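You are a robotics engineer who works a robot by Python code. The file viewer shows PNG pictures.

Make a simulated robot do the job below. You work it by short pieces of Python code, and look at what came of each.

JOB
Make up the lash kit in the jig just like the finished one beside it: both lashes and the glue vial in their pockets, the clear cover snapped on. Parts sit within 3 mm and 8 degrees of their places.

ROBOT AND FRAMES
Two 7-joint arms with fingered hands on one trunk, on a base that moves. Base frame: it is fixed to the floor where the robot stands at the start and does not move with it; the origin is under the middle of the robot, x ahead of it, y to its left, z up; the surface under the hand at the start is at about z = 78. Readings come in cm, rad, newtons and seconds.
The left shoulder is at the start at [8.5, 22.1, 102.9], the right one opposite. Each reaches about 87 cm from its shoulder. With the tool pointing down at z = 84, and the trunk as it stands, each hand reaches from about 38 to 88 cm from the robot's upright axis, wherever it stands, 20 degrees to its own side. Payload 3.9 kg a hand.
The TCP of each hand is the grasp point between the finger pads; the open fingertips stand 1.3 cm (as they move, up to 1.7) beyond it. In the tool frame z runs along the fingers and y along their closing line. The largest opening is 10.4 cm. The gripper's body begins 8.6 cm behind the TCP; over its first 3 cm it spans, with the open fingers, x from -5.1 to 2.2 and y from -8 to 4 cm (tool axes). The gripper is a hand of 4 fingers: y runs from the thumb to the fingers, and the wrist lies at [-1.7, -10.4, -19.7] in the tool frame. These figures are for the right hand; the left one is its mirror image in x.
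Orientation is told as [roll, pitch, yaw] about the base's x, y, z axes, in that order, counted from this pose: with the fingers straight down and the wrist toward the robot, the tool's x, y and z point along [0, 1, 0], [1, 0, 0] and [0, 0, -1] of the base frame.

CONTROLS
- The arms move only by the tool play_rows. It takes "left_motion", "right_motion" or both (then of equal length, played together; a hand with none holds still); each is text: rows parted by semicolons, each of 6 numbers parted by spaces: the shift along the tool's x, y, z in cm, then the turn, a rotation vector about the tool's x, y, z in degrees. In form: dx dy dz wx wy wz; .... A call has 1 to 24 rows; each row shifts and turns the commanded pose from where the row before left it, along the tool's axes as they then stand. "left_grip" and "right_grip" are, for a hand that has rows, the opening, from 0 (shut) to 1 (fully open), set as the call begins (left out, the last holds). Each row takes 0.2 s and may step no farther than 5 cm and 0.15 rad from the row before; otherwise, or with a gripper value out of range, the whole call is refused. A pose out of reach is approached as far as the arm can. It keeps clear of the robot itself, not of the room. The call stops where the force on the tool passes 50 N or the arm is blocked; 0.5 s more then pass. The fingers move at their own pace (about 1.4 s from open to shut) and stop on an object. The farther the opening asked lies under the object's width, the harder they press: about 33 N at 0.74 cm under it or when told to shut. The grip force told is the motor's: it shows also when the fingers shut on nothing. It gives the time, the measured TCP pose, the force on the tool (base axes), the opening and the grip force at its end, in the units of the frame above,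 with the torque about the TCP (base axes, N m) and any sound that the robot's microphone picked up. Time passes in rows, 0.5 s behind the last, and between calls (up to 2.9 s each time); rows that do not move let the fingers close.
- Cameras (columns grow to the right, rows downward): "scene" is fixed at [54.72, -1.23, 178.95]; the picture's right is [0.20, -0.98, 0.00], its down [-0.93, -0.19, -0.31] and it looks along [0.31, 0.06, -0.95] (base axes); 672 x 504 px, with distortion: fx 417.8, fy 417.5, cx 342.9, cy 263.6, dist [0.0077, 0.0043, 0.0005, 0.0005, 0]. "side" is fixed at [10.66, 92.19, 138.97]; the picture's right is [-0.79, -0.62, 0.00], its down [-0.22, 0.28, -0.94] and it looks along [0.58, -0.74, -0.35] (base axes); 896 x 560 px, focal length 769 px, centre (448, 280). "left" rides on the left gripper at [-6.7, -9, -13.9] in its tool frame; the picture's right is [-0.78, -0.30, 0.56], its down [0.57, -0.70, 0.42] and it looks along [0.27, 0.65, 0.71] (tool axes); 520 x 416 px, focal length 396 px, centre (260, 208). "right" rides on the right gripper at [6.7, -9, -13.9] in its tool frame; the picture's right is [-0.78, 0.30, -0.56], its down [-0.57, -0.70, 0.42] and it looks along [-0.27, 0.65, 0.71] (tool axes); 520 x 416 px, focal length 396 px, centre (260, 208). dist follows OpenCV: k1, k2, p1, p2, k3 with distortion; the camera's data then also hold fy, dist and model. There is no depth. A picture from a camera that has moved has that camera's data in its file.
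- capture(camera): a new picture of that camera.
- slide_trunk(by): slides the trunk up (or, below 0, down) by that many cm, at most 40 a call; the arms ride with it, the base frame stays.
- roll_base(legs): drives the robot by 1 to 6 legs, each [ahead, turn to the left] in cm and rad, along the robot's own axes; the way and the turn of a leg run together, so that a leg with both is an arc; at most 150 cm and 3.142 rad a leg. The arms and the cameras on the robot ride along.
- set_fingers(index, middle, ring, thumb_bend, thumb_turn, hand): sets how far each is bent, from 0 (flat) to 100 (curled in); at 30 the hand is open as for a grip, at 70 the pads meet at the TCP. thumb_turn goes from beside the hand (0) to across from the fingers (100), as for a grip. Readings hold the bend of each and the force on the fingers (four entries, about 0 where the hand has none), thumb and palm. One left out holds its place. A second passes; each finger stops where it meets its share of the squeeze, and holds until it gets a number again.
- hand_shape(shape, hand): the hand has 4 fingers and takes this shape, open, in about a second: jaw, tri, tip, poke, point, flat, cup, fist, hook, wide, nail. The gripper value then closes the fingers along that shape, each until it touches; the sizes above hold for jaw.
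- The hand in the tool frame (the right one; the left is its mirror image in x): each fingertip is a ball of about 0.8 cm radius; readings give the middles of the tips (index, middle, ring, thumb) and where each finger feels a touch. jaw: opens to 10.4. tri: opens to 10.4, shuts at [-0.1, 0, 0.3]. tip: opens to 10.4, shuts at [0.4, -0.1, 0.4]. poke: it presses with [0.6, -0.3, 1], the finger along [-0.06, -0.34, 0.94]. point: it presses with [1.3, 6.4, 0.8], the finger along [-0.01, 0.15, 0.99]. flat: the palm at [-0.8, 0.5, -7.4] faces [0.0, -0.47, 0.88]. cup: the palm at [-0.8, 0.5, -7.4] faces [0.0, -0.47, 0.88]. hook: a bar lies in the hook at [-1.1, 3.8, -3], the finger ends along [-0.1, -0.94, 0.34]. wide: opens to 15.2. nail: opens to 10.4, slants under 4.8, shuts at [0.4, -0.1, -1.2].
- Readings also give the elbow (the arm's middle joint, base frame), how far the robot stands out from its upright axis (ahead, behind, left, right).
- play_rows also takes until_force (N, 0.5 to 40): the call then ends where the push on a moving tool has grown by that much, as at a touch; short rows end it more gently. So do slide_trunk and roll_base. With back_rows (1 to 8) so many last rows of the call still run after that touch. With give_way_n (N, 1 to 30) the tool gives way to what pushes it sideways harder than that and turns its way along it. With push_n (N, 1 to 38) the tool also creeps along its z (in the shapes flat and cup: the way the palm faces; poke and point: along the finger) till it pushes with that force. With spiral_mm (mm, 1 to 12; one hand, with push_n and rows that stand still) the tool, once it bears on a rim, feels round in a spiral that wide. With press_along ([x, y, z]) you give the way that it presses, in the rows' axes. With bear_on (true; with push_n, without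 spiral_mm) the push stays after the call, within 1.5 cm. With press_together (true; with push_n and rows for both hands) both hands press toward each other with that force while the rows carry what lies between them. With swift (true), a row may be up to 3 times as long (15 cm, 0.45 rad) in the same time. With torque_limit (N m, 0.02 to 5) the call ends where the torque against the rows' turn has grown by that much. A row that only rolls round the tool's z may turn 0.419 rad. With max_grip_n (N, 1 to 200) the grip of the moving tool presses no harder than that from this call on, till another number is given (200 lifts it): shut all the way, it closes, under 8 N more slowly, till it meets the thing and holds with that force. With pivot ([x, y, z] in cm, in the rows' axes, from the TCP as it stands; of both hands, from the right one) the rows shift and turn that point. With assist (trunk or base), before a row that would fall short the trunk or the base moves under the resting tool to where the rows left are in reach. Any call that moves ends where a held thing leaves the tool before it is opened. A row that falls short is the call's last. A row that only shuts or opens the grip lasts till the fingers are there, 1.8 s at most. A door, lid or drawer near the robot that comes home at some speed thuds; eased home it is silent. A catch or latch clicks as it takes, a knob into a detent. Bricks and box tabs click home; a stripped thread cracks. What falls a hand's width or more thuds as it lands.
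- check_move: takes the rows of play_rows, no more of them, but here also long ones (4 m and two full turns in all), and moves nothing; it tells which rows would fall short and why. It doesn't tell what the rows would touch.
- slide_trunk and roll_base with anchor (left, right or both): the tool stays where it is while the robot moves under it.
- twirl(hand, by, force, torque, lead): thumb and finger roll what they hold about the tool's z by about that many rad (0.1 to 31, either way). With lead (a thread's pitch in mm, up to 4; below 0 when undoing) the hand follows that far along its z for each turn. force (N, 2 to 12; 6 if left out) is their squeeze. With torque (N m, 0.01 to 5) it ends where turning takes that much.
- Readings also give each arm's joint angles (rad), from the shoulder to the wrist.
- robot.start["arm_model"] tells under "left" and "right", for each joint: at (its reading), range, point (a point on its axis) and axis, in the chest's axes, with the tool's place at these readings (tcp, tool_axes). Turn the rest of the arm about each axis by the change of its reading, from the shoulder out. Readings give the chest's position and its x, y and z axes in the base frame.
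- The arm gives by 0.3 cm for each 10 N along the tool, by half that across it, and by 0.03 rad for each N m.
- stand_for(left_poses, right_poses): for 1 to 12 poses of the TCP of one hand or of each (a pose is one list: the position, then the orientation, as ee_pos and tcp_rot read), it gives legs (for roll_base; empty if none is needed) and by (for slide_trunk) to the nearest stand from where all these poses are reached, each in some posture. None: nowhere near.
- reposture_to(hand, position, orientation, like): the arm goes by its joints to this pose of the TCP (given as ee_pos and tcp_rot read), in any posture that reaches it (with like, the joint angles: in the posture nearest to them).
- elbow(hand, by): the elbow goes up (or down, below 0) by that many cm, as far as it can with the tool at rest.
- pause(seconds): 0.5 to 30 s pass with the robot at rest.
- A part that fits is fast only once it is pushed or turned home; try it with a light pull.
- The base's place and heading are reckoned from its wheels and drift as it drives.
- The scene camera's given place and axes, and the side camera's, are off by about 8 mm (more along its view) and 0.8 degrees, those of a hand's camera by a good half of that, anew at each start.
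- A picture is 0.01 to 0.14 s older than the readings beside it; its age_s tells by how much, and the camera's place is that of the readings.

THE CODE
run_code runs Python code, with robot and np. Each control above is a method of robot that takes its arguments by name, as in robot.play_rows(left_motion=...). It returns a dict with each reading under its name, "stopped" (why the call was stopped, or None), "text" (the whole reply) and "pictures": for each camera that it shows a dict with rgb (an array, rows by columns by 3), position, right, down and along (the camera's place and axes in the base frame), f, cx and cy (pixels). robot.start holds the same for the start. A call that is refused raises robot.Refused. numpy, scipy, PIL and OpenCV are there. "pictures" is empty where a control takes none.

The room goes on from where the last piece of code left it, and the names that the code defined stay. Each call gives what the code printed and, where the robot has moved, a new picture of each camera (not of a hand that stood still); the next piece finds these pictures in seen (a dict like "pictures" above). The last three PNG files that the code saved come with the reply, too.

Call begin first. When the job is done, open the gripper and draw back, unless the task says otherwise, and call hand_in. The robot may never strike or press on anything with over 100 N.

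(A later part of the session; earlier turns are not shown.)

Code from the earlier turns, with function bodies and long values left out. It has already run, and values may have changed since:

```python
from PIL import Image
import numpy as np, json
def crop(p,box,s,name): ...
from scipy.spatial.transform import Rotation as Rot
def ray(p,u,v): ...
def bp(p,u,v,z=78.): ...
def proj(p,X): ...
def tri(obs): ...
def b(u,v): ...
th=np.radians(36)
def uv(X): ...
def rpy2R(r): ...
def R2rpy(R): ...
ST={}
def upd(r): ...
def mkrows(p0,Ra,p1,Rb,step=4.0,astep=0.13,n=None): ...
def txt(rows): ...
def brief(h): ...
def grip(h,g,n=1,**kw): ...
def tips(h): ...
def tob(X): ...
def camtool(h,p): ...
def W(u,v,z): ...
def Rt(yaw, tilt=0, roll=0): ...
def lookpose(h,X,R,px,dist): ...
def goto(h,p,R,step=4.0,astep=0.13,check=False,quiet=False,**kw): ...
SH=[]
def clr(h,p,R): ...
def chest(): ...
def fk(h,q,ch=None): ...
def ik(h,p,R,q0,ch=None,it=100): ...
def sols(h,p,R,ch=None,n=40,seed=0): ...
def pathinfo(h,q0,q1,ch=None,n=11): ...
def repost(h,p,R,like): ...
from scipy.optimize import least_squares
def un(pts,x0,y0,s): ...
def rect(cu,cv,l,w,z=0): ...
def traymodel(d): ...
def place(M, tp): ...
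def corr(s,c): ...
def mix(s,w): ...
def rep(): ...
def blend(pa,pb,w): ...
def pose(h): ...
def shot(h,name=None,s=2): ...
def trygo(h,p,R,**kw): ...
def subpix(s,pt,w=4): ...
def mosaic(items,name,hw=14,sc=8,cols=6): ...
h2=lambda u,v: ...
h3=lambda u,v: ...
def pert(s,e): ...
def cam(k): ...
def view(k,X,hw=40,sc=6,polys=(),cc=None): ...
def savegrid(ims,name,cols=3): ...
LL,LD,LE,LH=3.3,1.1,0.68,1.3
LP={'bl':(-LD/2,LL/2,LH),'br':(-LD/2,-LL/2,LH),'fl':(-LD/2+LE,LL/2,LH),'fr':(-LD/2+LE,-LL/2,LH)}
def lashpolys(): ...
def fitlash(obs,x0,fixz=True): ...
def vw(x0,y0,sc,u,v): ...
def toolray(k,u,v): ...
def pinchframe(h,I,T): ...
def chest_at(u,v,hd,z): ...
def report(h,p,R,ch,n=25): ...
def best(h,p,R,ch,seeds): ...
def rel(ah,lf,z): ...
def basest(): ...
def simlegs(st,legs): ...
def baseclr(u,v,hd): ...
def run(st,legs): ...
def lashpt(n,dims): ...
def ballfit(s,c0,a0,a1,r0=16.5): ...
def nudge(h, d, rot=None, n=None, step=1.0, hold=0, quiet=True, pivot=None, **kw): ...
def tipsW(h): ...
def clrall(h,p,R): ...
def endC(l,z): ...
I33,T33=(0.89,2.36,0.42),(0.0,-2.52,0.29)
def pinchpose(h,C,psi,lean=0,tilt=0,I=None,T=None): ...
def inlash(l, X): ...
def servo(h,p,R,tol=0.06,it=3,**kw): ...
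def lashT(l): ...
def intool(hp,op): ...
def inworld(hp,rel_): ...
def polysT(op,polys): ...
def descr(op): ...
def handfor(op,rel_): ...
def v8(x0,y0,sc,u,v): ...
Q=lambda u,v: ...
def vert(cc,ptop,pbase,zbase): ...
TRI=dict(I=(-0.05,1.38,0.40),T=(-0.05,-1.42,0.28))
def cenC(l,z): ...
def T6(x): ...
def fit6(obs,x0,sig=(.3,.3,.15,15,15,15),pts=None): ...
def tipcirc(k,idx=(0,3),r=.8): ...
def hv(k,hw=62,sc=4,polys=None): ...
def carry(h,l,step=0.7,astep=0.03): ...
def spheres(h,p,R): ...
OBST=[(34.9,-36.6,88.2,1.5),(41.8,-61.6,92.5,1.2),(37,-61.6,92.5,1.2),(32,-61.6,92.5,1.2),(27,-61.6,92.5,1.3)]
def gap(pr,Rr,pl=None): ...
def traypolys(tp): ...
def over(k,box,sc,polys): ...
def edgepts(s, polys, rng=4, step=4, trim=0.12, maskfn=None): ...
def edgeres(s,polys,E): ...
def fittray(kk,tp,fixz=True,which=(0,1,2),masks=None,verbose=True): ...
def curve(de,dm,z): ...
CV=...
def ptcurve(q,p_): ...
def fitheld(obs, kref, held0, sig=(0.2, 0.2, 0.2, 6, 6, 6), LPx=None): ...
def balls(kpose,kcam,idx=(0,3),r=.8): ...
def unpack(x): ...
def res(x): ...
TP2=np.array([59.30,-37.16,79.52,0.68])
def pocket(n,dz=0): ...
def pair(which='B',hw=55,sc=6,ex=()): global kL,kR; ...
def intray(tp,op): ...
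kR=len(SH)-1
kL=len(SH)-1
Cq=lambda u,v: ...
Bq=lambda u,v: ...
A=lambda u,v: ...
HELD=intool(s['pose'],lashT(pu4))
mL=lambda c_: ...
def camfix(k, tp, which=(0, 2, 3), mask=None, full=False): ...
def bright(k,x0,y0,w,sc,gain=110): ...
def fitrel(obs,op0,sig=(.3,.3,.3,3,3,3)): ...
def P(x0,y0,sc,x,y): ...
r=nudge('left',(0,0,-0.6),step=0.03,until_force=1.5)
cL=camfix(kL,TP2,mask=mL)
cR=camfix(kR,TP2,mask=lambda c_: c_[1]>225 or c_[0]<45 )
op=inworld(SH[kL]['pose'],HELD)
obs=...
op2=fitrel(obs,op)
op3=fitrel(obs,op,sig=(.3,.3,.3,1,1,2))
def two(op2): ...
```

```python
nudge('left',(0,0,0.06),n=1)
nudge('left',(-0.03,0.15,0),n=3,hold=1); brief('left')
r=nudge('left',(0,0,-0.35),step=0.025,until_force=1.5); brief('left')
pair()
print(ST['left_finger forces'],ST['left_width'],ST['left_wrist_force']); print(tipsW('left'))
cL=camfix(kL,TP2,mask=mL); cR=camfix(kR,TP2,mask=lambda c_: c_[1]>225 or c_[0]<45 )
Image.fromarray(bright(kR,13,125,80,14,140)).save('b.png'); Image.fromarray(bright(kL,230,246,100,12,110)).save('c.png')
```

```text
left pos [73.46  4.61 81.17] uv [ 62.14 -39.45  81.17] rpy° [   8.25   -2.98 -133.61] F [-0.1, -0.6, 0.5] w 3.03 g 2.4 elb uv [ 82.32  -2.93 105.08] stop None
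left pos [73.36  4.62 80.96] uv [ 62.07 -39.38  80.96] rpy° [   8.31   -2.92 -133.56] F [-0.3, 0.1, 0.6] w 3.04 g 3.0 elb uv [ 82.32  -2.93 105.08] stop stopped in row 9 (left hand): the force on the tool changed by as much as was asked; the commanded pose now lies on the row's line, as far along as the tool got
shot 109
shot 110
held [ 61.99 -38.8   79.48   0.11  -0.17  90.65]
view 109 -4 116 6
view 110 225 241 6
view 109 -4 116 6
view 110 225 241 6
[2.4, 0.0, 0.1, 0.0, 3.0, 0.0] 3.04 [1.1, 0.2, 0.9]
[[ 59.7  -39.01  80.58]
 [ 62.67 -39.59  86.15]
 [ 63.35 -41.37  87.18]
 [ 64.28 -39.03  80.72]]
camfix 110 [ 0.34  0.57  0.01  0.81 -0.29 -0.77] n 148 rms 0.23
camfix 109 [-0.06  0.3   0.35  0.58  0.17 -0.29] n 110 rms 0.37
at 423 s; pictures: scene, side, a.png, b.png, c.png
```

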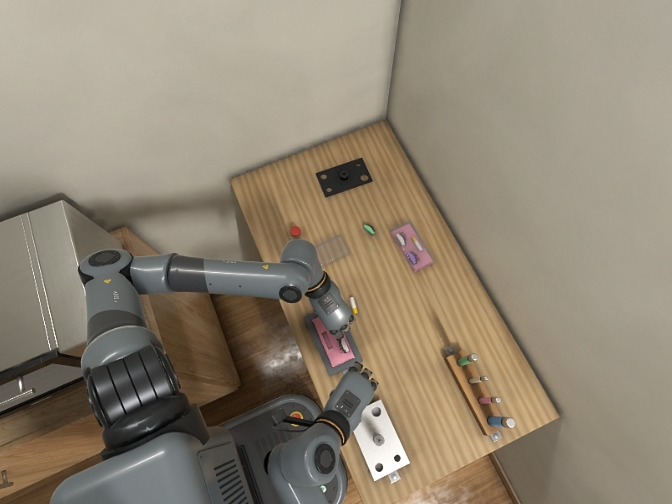

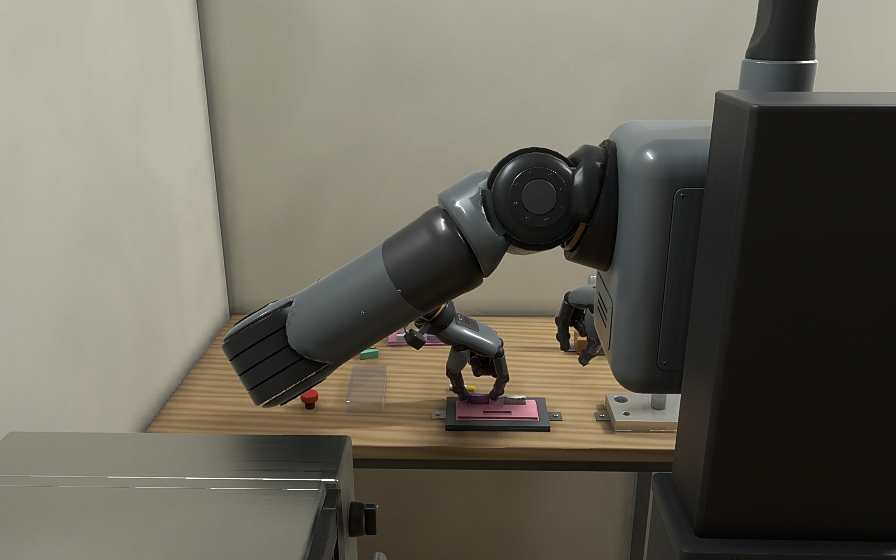

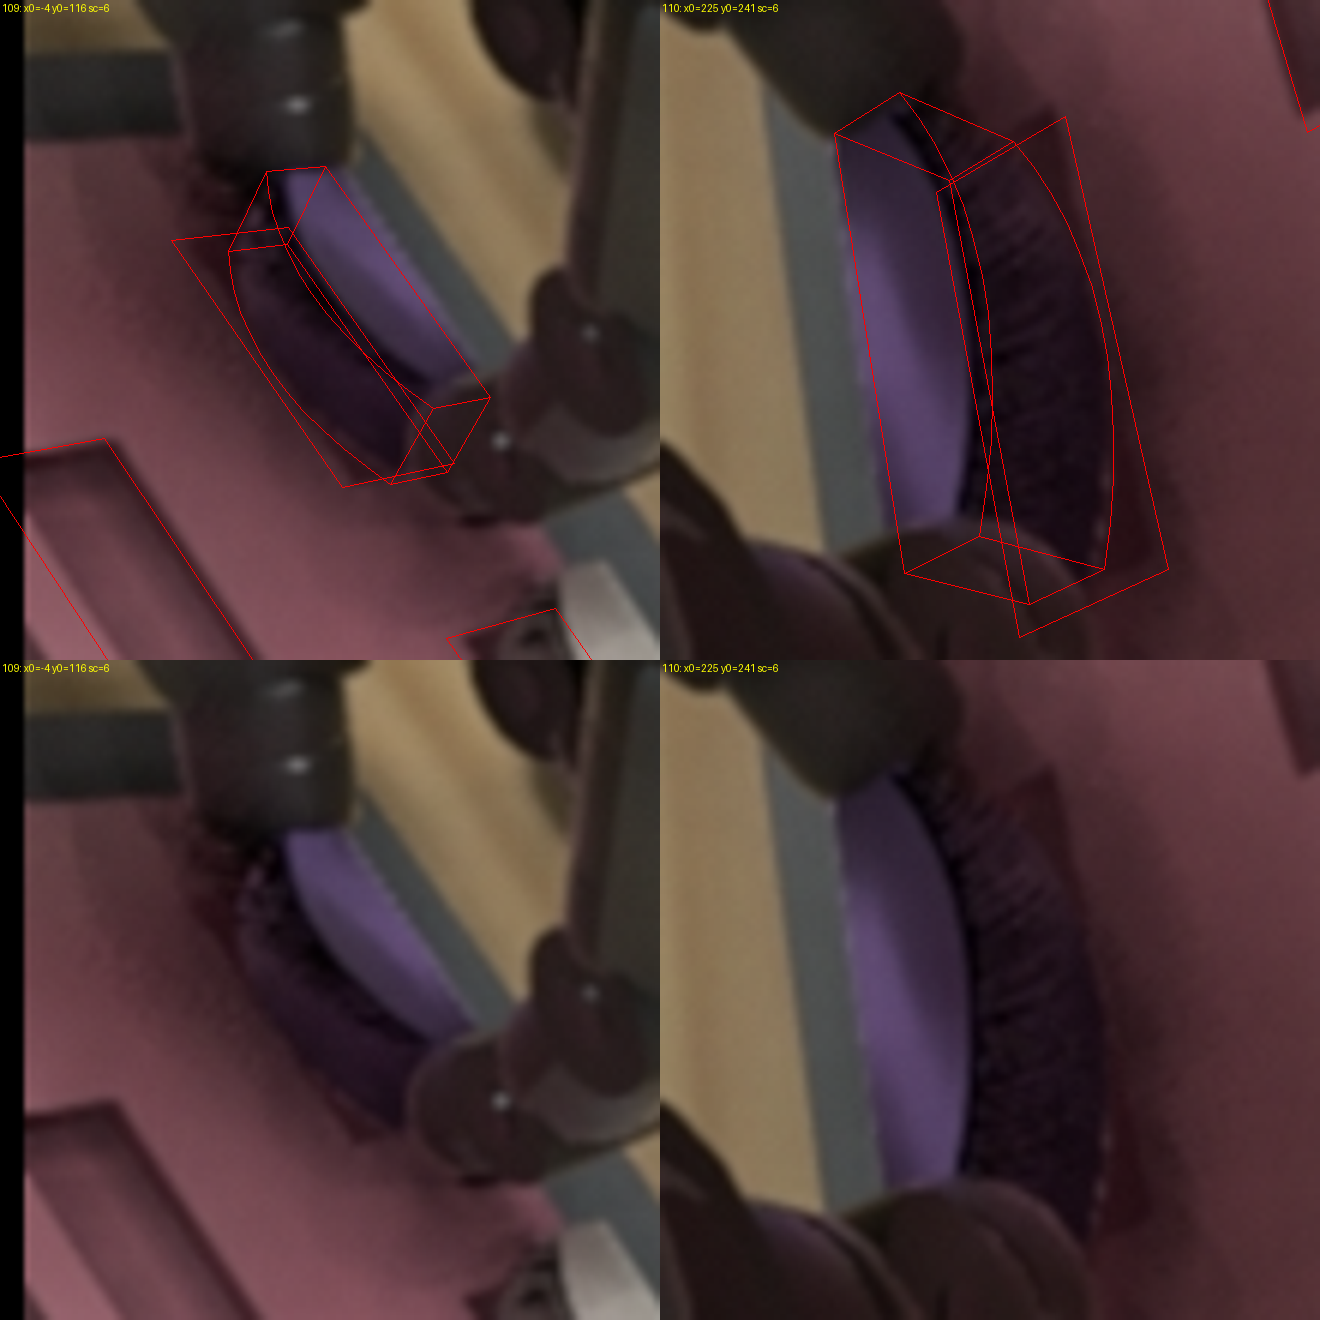

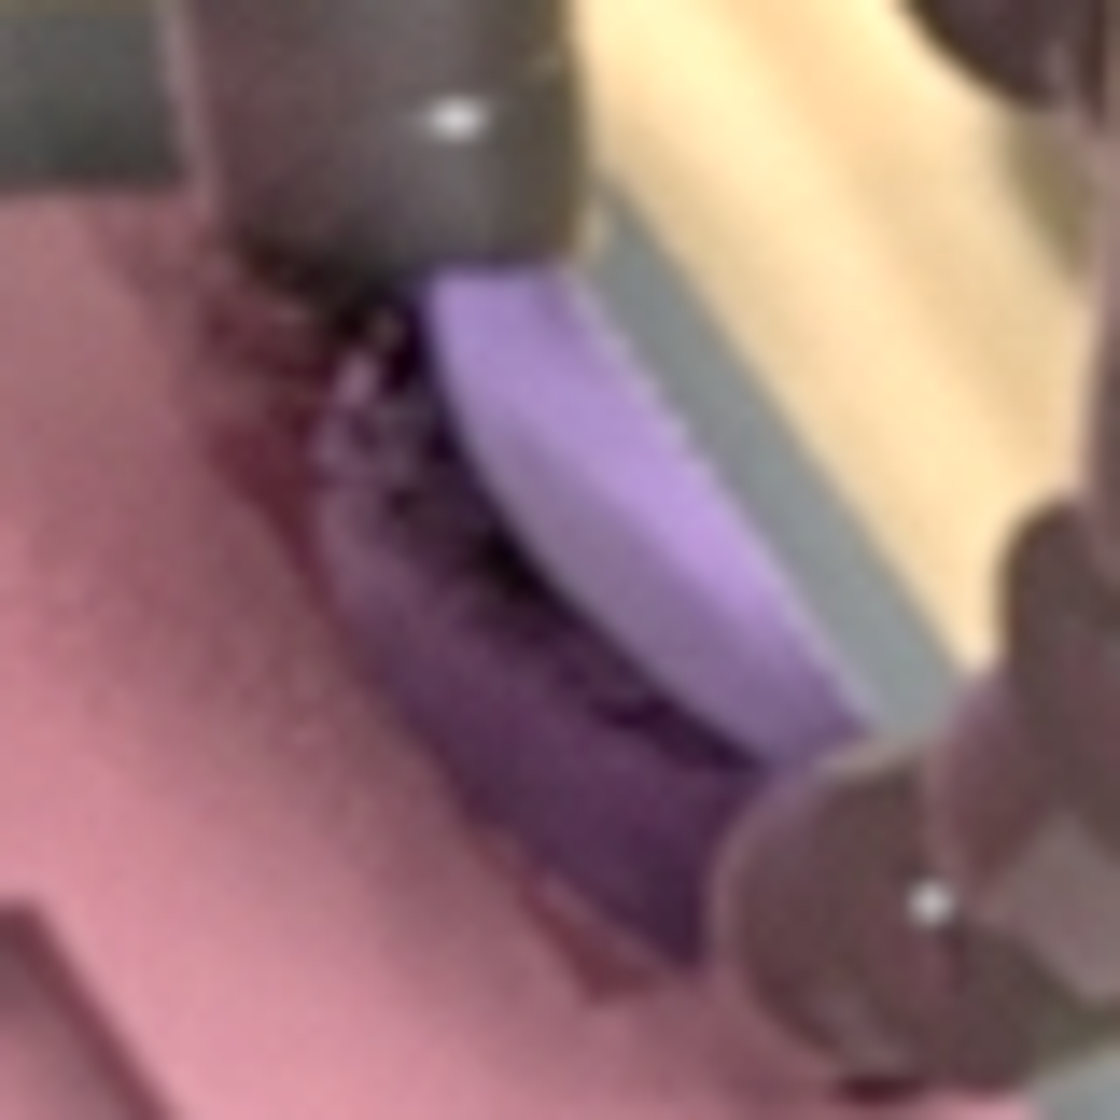

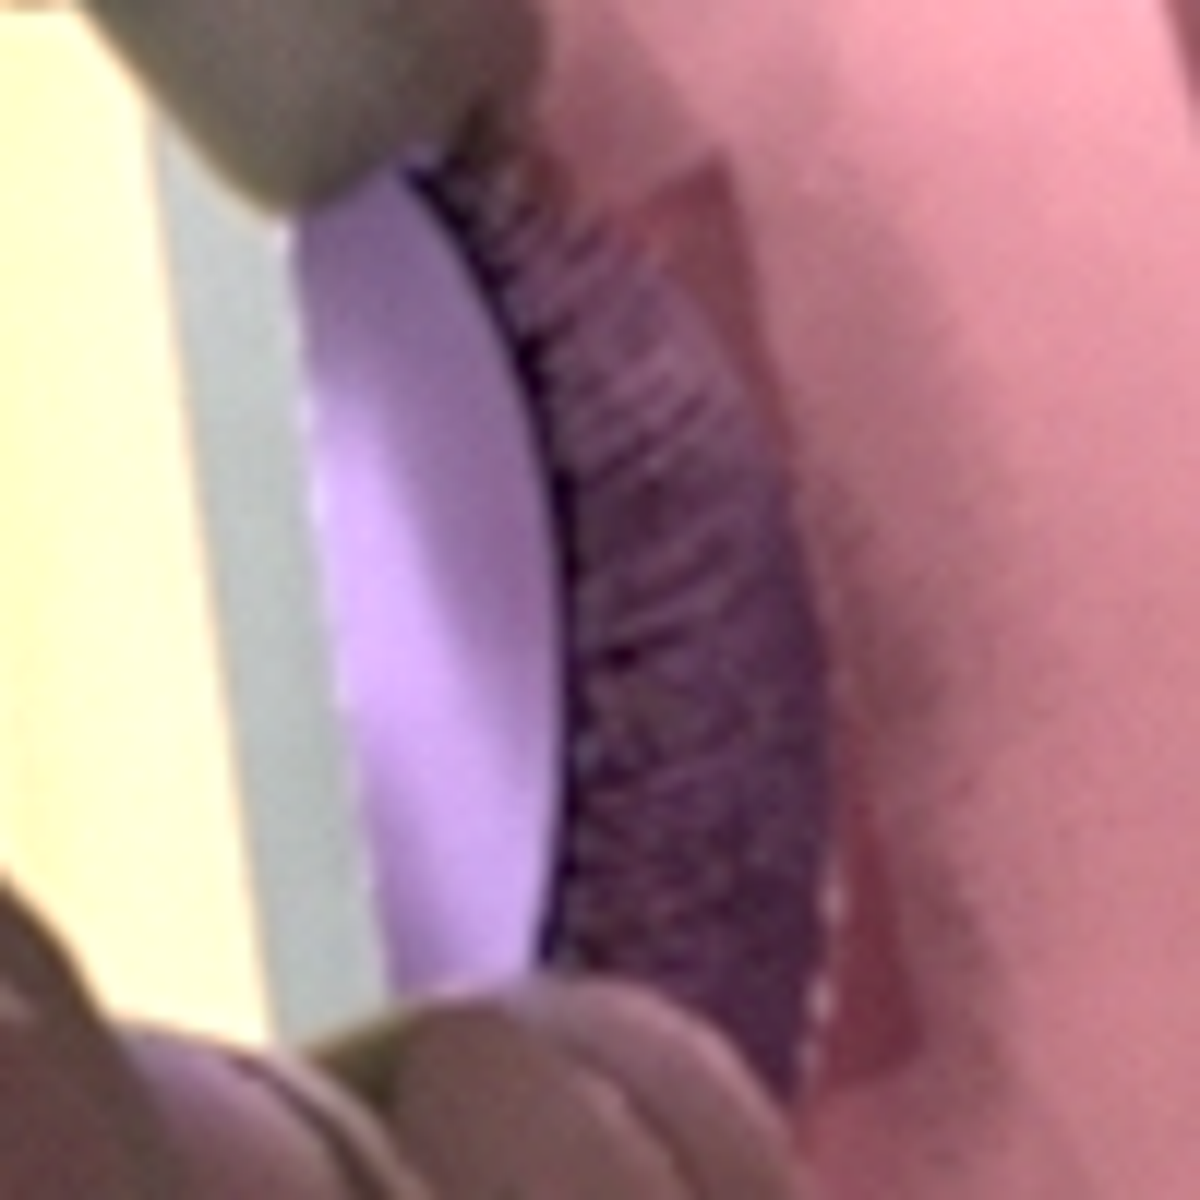

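```python
op=inworld(SH[kL]['pose'],HELD)
obs=[(cR,'br',P(13,125,14,553,265))]+[(cR,'tb',P(13,125,14,*q)) for q in[(660,420),(760,575),(860,725)]]+[(cR,'band',P(13,125,14,*q)) for q in[(440,350),(495,500),(590,630),(710,740)]]+[(cR,'bf',P(13,125,14,*q)) for q in[(312,500),(345,630),(570,895),(680,965)]]
obs+=[(cL,'bl',P(230,246,12,290,220))]+[(cL,'tb',P(230,246,12,*q)) for q in[(294,240),(322,520),(362,800),(392,1000)]]+[(cL,'band',P(230,246,12,*q)) for q in[(420,200),(508,335),(554,520),(560,700),(545,900)]]+[(cL,'bf',P(230,246,12,*q)) for q in[(700,310),(778,460),(828,650),(832,830),(803,1050)]]
op2=fitrel(obs,op); print(intray(TP2,op2))
op3=fitrel(obs,op,sig=(.3,.3,.3,1,1,2)); print(intray(TP2,op3))
two(op2)
Tt=(W(*TP2[:3]),Rot.from_euler('z',th+np.radians(TP2[3])).as_matrix())
for n in('bl0','br0','fl0','fr0'): print(n,Tt[1].T@(op2[0]+op2[1]@np.array(LP[n])-Tt[0]))
print('front',Tt[1].T@(op2[0]+op2[1]@np.array([LD/2,0,0])-Tt[0]),'pocket',2.8-1.76,2.8+1.76,-1.67-.665,-1.67+.665)
```

```text
delta [-0.06 -0.11 -0.08 -1.39 -1.36 -0.36] sd [0.02 0.04 0.03 1.19 0.72 1.23] res [-0.05 -0.97 -0.32 -0.56 -0.6   0.09  0.27  0.07 -0.39  0.54  0.49 -0.85 -1.71 -0.64  0.04 -0.75 -0.04 -0.31 -0.62 -1.06  0.38  0.21 -0.44 -0.65  0.01 -0.03  0.15 -0.37
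 -1.01]
[ 2.79 -1.72 -0.12 -1.27 -1.54 89.62]
delta [-0.06 -0.12 -0.08 -0.67 -0.95 -0.99] sd [0.02 0.03 0.03 0.77 0.59 0.87] res [-0.02 -0.97 -0.34 -0.57 -0.6  -0.    0.19  0.05 -0.33  0.71  0.57 -0.76 -1.59 -0.67 -0.08 -0.77 -0.06 -0.33 -0.65 -1.08  0.36  0.1  -0.62 -0.91  0.04  0.05  0.22 -0.32
 -0.98]
[ 2.8  -1.72 -0.12 -0.56 -1.12 88.99]
view 109 12 130 8
view 110 226 244 6
bl0 [ 1.1  -2.25 -0.17]
br0 [ 4.48 -2.28 -0.1 ]
fl0 [ 1.1  -1.57 -0.15]
fr0 [ 4.48 -1.6  -0.08]
front [ 2.8  -1.17 -0.11] pocket 1.0399999999999998 4.56 -2.335 -1.005
at 423 s; pictures: a.png
```

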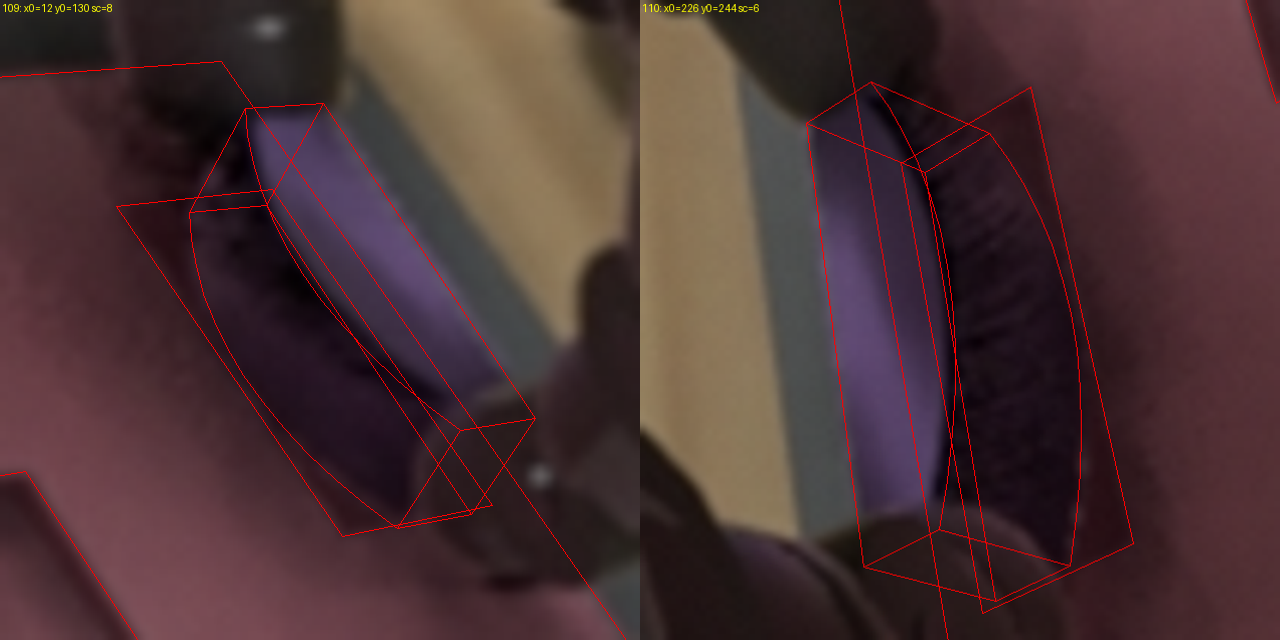

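```python
grip('left',0.29,2); print(ST['left_finger forces'],ST['left_width'])
grip('left',0.345,3); print(ST['left_finger forces'],ST['left_width'],tipsW('left'))
shot('right'); kR=len(SH)-1; shot('left'); kL=len(SH)-1
cL=camfix(kL,TP2,mask=mL); cR=camfix(kR,TP2,mask=lambda c_: c_[1]>225 or c_[0]<45 )
two(lashT(pocket('A',-0.4)))
crop(SH[kR],(0,100,160,280),6,'b.png')
```

```text
[1.1, 0.0, 0.0, 0.1, 1.8, 0.0] 2.98
[0.1, 0.0, 0.0, 0.0, 0.8, 0.0] 3.78 [[ 59.51 -39.06  80.64]
 [ 62.7  -39.59  86.15]
 [ 63.37 -41.36  87.18]
 [ 64.71 -39.01  80.59]]
shot 111
shot 112
camfix 112 [ 0.25  0.63 -0.04  0.87 -0.38 -0.81] n 142 rms 0.33
camfix 111 [ 0.04  0.29  0.29  0.66  0.06 -0.36] n 110 rms 0.35
view 111 10 133 8
view 112 231 245 6
at 426 s; pictures: scene, left, side, a.png, b.png
```

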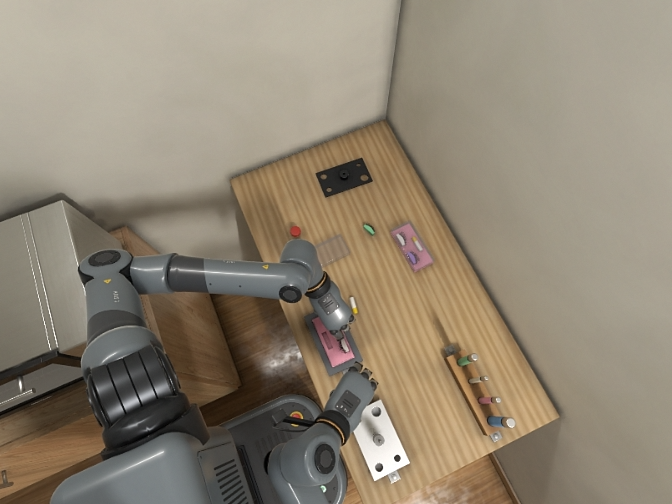

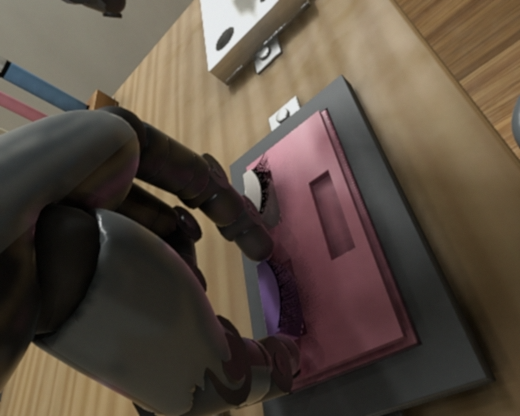

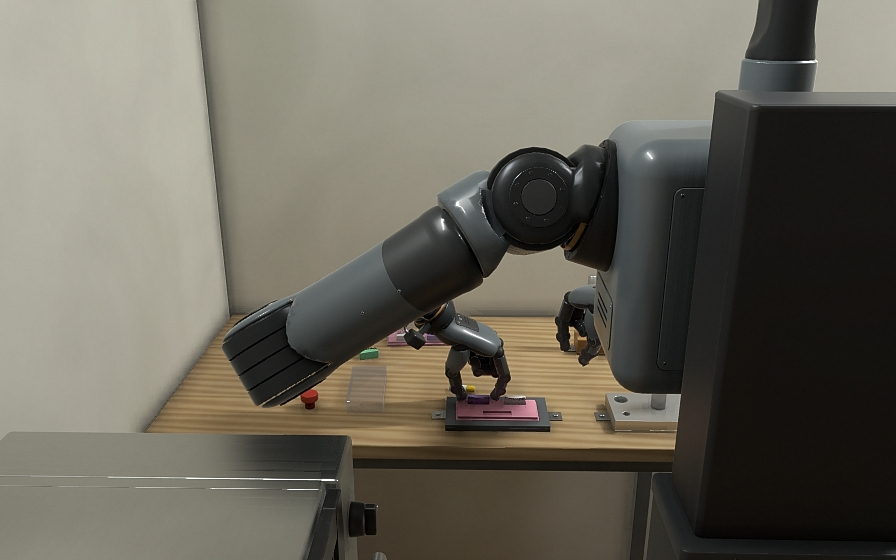

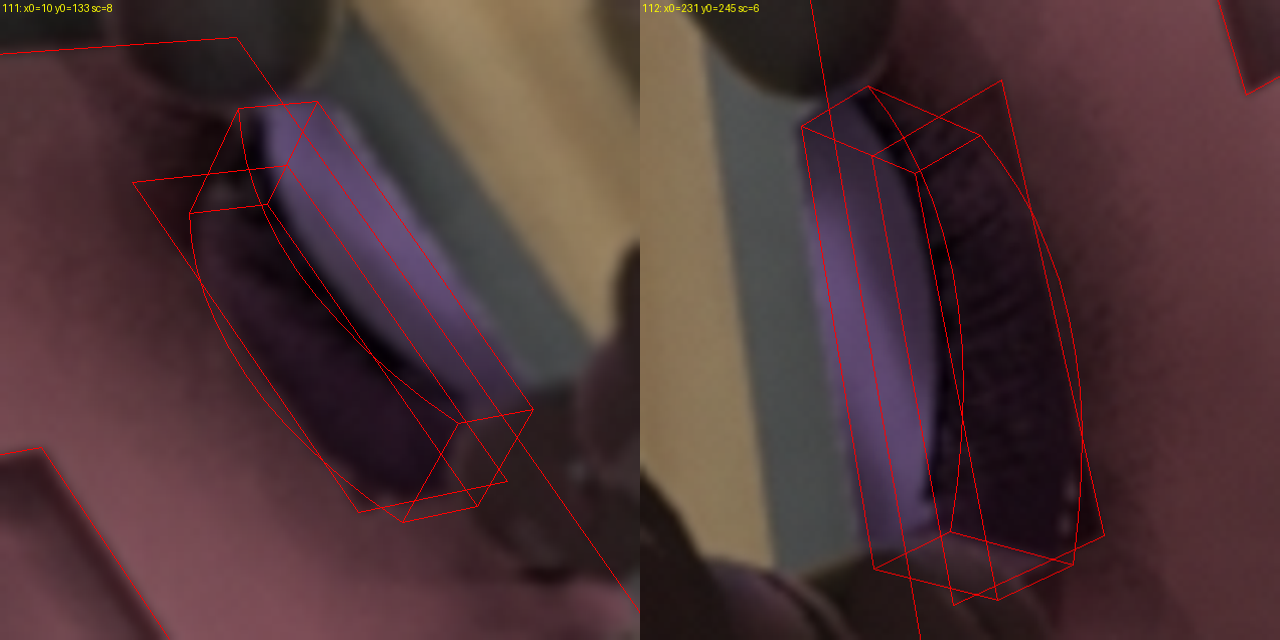

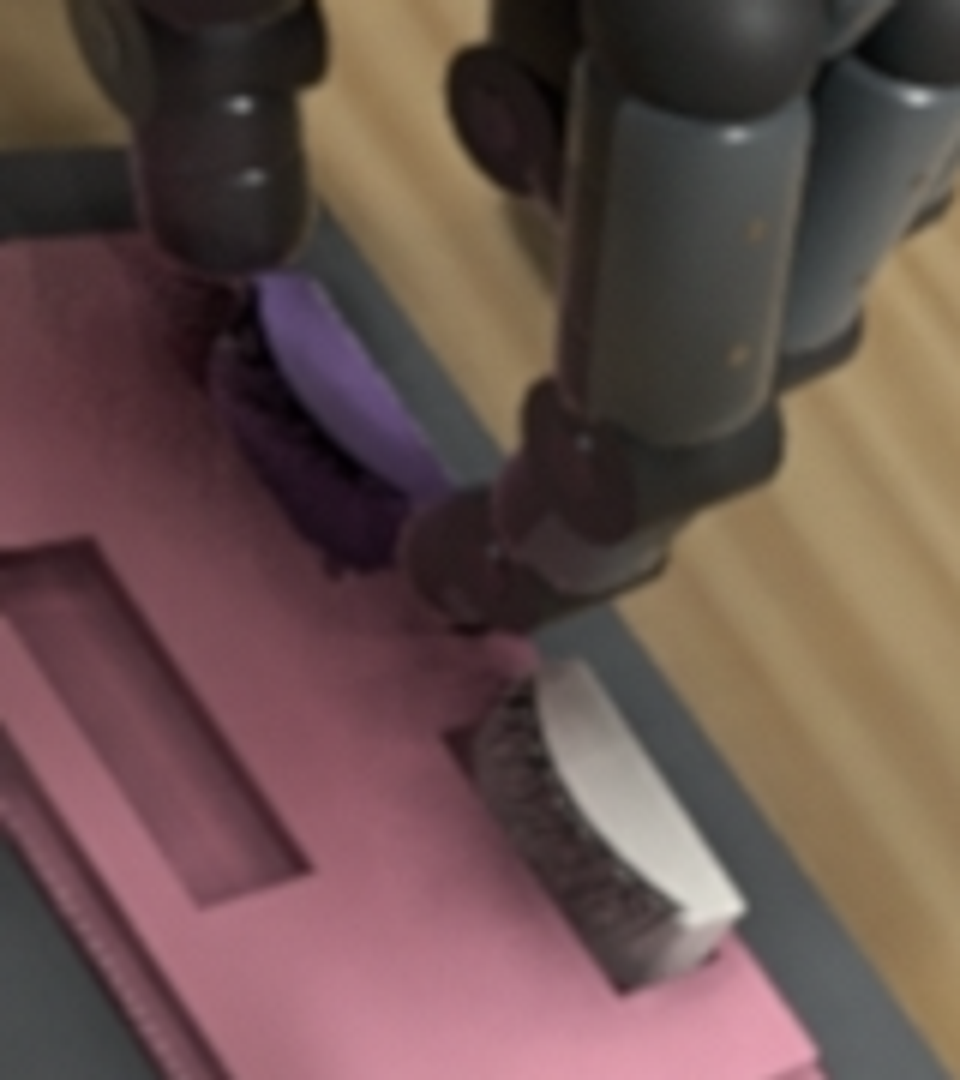

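```python
nudge('left',(0,0,0.4),step=0.1)
nudge('left',(0,0,1.8),step=0.2,hold=1); brief('left'); print(ST['left_finger forces'])
shot('right'); kR=len(SH)-1; shot('left'); kL=len(SH)-1
cL=camfix(kL,TP2,which=(2,3),mask=lambda c_:c_[0]>335); cR=camfix(kR,TP2,which=(2,3),mask=lambda c_: c_[1]>225 or c_[0]<45 )
two(lashT(pocket('A',-0.4)))
crop(SH[kR],(0,100,160,280),6,'b.png'); crop(SH[kL],(220,140,400,380),5,'c.png')
```

```text
left pos [73.3   4.63 83.23] uv [ 62.02 -39.34  83.23] rpy° [   8.42   -2.92 -133.61] F [0.2, -0.2, -0.1] w 3.78 g 0.0 elb uv [ 82.55  -2.3  105.94] stop None
[0.0, 0.1, 0.1, 0.0, 0.0, 0.0]
shot 113
shot 114
camfix 114 [ 0.09 -0.02 -0.06  0.67 -0.2  -0.58] n 134 rms 0.21
camfix 113 [ 0.11  0.25  0.29  0.64 -0.04 -0.52] n 95 rms 0.20
view 113 10 133 8
view 114 261 256 6
at 430 s; pictures: scene, left, side, a.png, b.png, c.png
```

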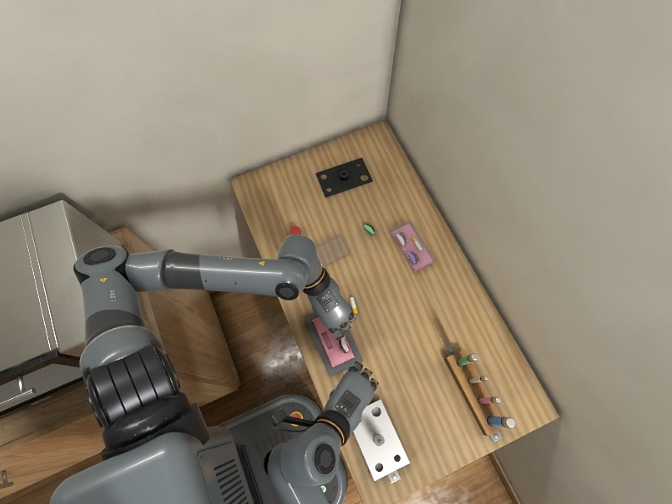

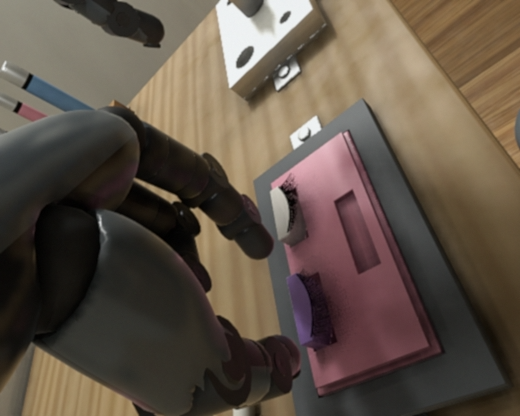

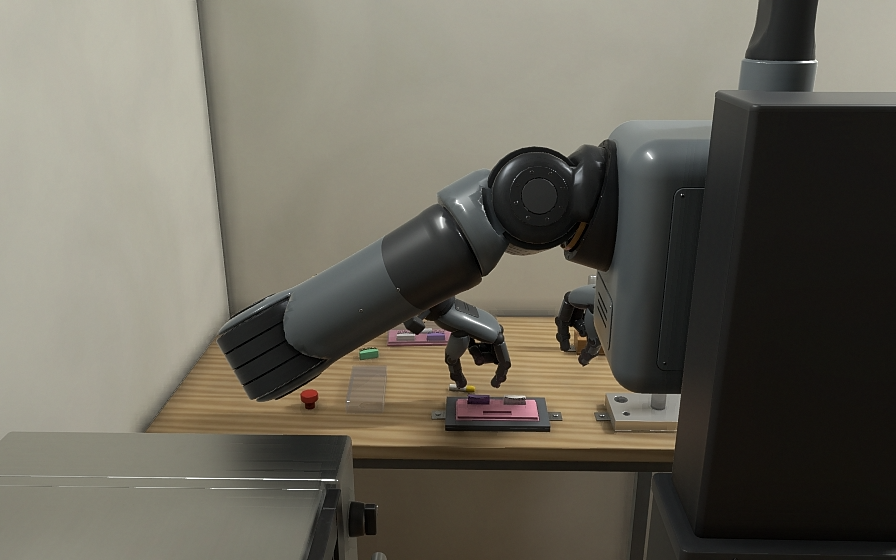

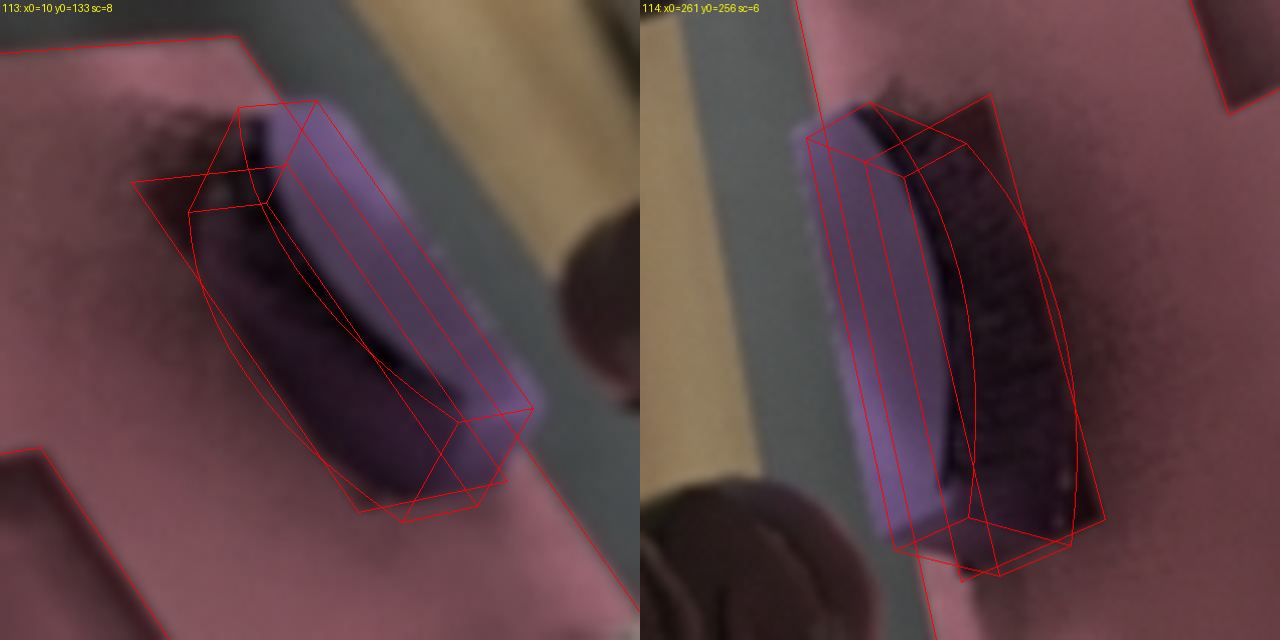

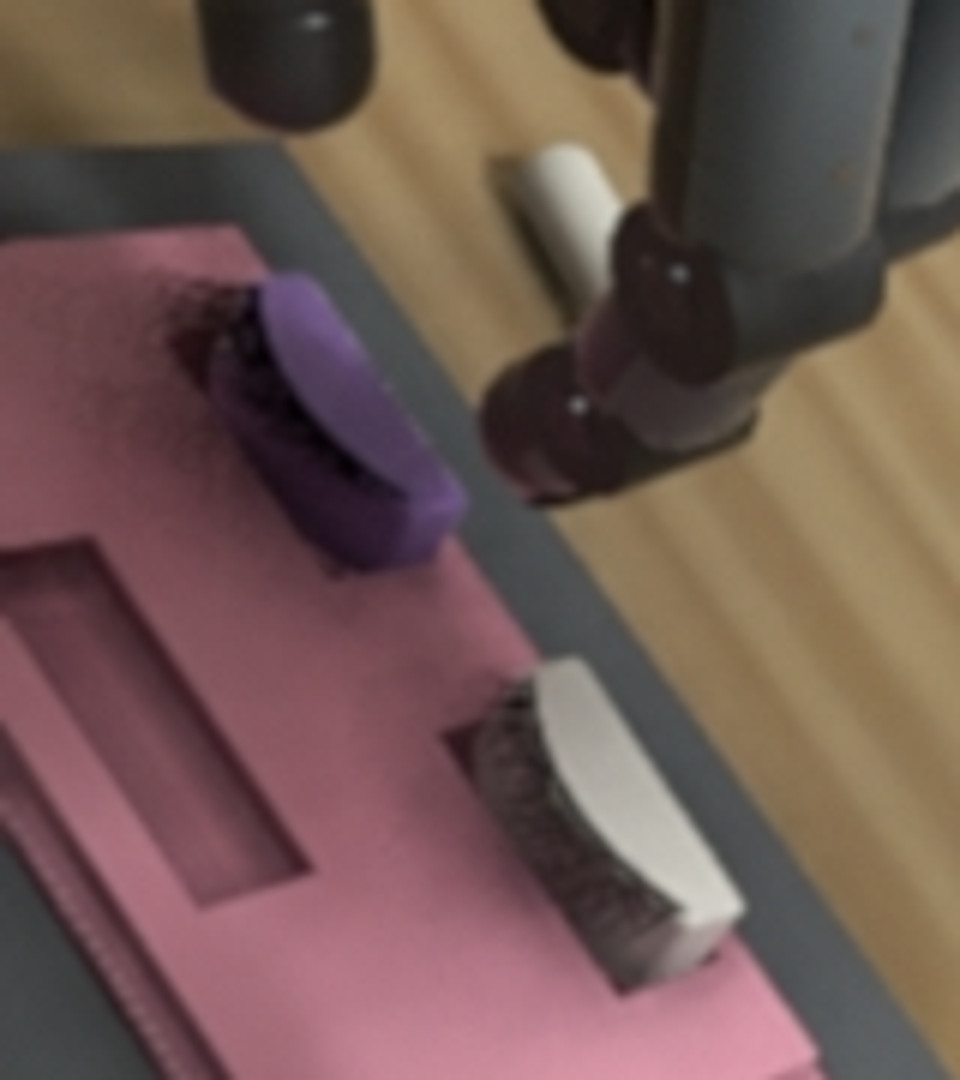

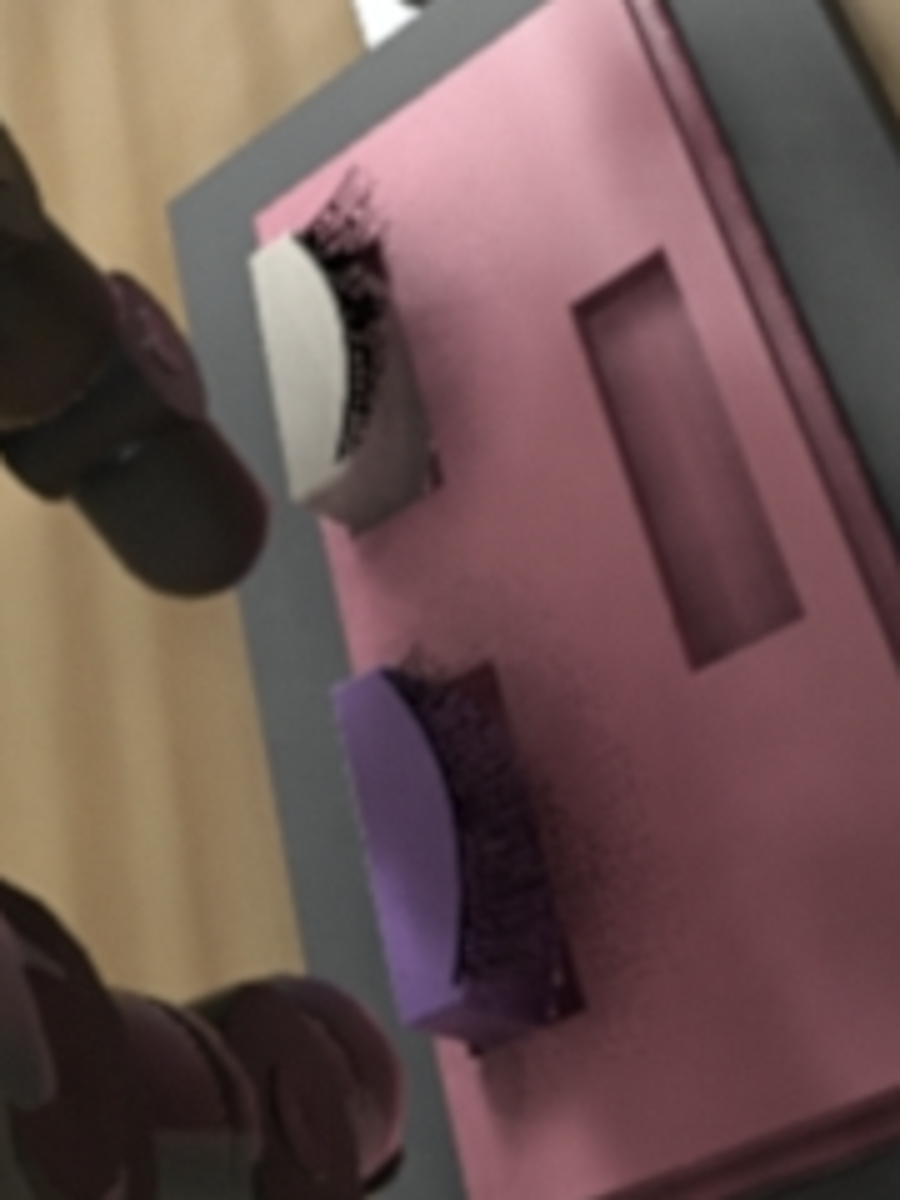

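```python
R6=lambda x,y:P(0,100,6,x,y); L5=lambda x,y:P(220,140,5,x,y)
obsP=[(cR,'br',R6(308,270)),(cR,'bl',R6(467,500)),(cR,'fl',R6(408,510)),(cR,'tb',R6(385,383)),(cR,'band',R6(268,335)),(cR,'band',R6(305,410)),(cR,'band',R6(365,472)),
      (cL,'bl',L5(332,690)),(cL,'fl',L5(385,665)),(cL,'br',L5(405,1028)),(cL,'fr',L5(465,995)),(cL,'tb',L5(366,850)),(cL,'band',L5(425,735)),(cL,'band',L5(455,830)),(cL,'band',L5(458,920))]
obsW=[(cR,'br',R6(580,655)),(cR,'bl',R6(747,905)),(cR,'fl',R6(688,925)),(cR,'tb',R6(662,780)),(cR,'band',R6(540,730)),(cR,'band',R6(580,810)),(cR,'band',R6(640,878)),
      (cL,'bl',L5(249,257)),(cL,'fl',L5(293,232)),(cL,'br',L5(295,503)),(cL,'fr',L5(343,475)),(cL,'tb',L5(270,380)),(cL,'band',L5(325,280)),(cL,'band',L5(345,350)),(cL,'band',L5(343,420))]
for n,o in(('A',obsP),('B',obsW)):
    q=fitrel(o,lashT(pocket(n,-0.4)),sig=(.3,.3,.3,6,6,6)); print(n,intray(TP2,q),'top centre',Tt[1].T@(q[0]+q[1]@[0,0,LH]-Tt[0]))
    if n=='A': two(q)
```

```text
delta [-0.01  0.04  0.13 -1.61 -2.11  0.85] sd [0.02 0.01 0.03 0.73 1.62 0.57] res [-0.52 -0.59  0.32  0.48  0.94  0.47 -0.11 -0.15  0.63  0.42  0.35  0.21 -0.05 -1.11 -0.32  0.13 -0.54  0.93  0.11 -0.42 -0.29 -0.96]
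A [ 2.78 -1.68 -0.27 -1.63 -2.1  90.88] top centre [ 2.75 -1.73  1.03]
view 113 11 132 8
view 114 260 255 6
delta [ 0.01 -0.03  0.11 -0.51  0.46 -1.51] sd [0.02 0.02 0.02 0.72 1.79 0.58] res [-0.35 -0.26 -0.27  0.24  0.6   0.15  0.04  0.03 -0.03 -0.07 -0.06  0.35  0.01 -0.72 -0.5   0.35 -0.19  0.06  0.06  0.06 -0.02 -0.56]
B [-2.77 -1.7  -0.29 -0.52  0.45 88.49] top centre [-2.78 -1.69  1.01]
at 430 s; pictures: a.png
```

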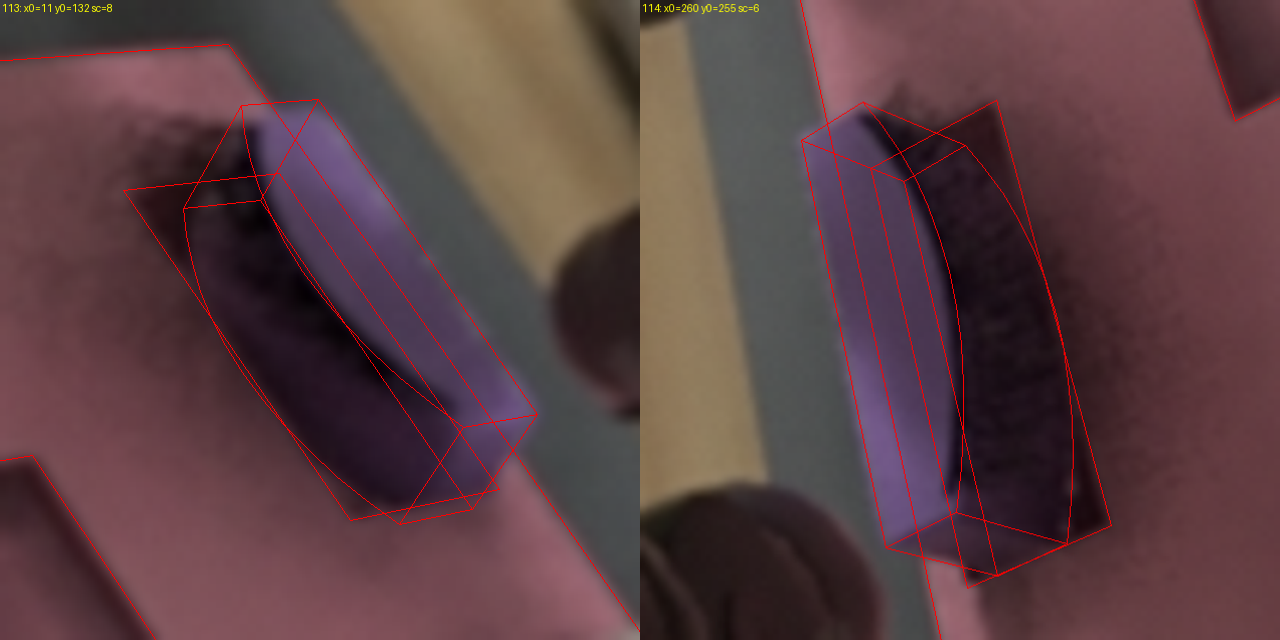

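```python
nudge('left',(0,-2,6),step=1.5,quiet=False)
shot('left','a.png'); shot('right','b.png')
print(TRI, I33, T33, OBST)
print(robot.start['arm_model']['left'].keys() if hasattr(robot.start['arm_model']['left'],'keys') else '')
print({k:v for k,v in ST.items() if 'chest' in k or 'trunk' in k or 'robot' in k})
```

```text
left pos [74.64  3.02 89.18] uv [ 62.16 -41.43  89.18] rpy° [   8.25   -3.04 -133.61] F [0.1, -0.4, 0.9] w 3.78 g 0.0 elb uv [ 83.81  -4.71 106.73] stop None
shot 115
shot 116
{'I': (-0.05, 1.38, 0.4), 'T': (-0.05, -1.42, 0.28)} (0.89, 2.36, 0.42) (0.0, -2.52, 0.29) [(34.9, -36.6, 88.2, 1.5), (41.8, -61.6, 92.5, 1.2), (37, -61.6, 92.5, 1.2), (32, -61.6, 92.5, 1.2), (27, -61.6, 92.5, 1.3)]
dict_keys(['at', 'range', 'point', 'axis', 'slides', 'tcp', 'tool_axes'])
{'trunk travel left (down, up)': [-64.3, 29.7], 'robot x, y, heading': [29.79, 19.51, -0.936], 'chest position': [29.55, 19.41, 119.11], 'chest axes': [[0.592, -0.8059, -0.0001], [0.8059, 0.592, -0.0001], [0.0002, 0.0, 1.0]]}
at 433 s; pictures: scene, left, side, a.png, b.png
```

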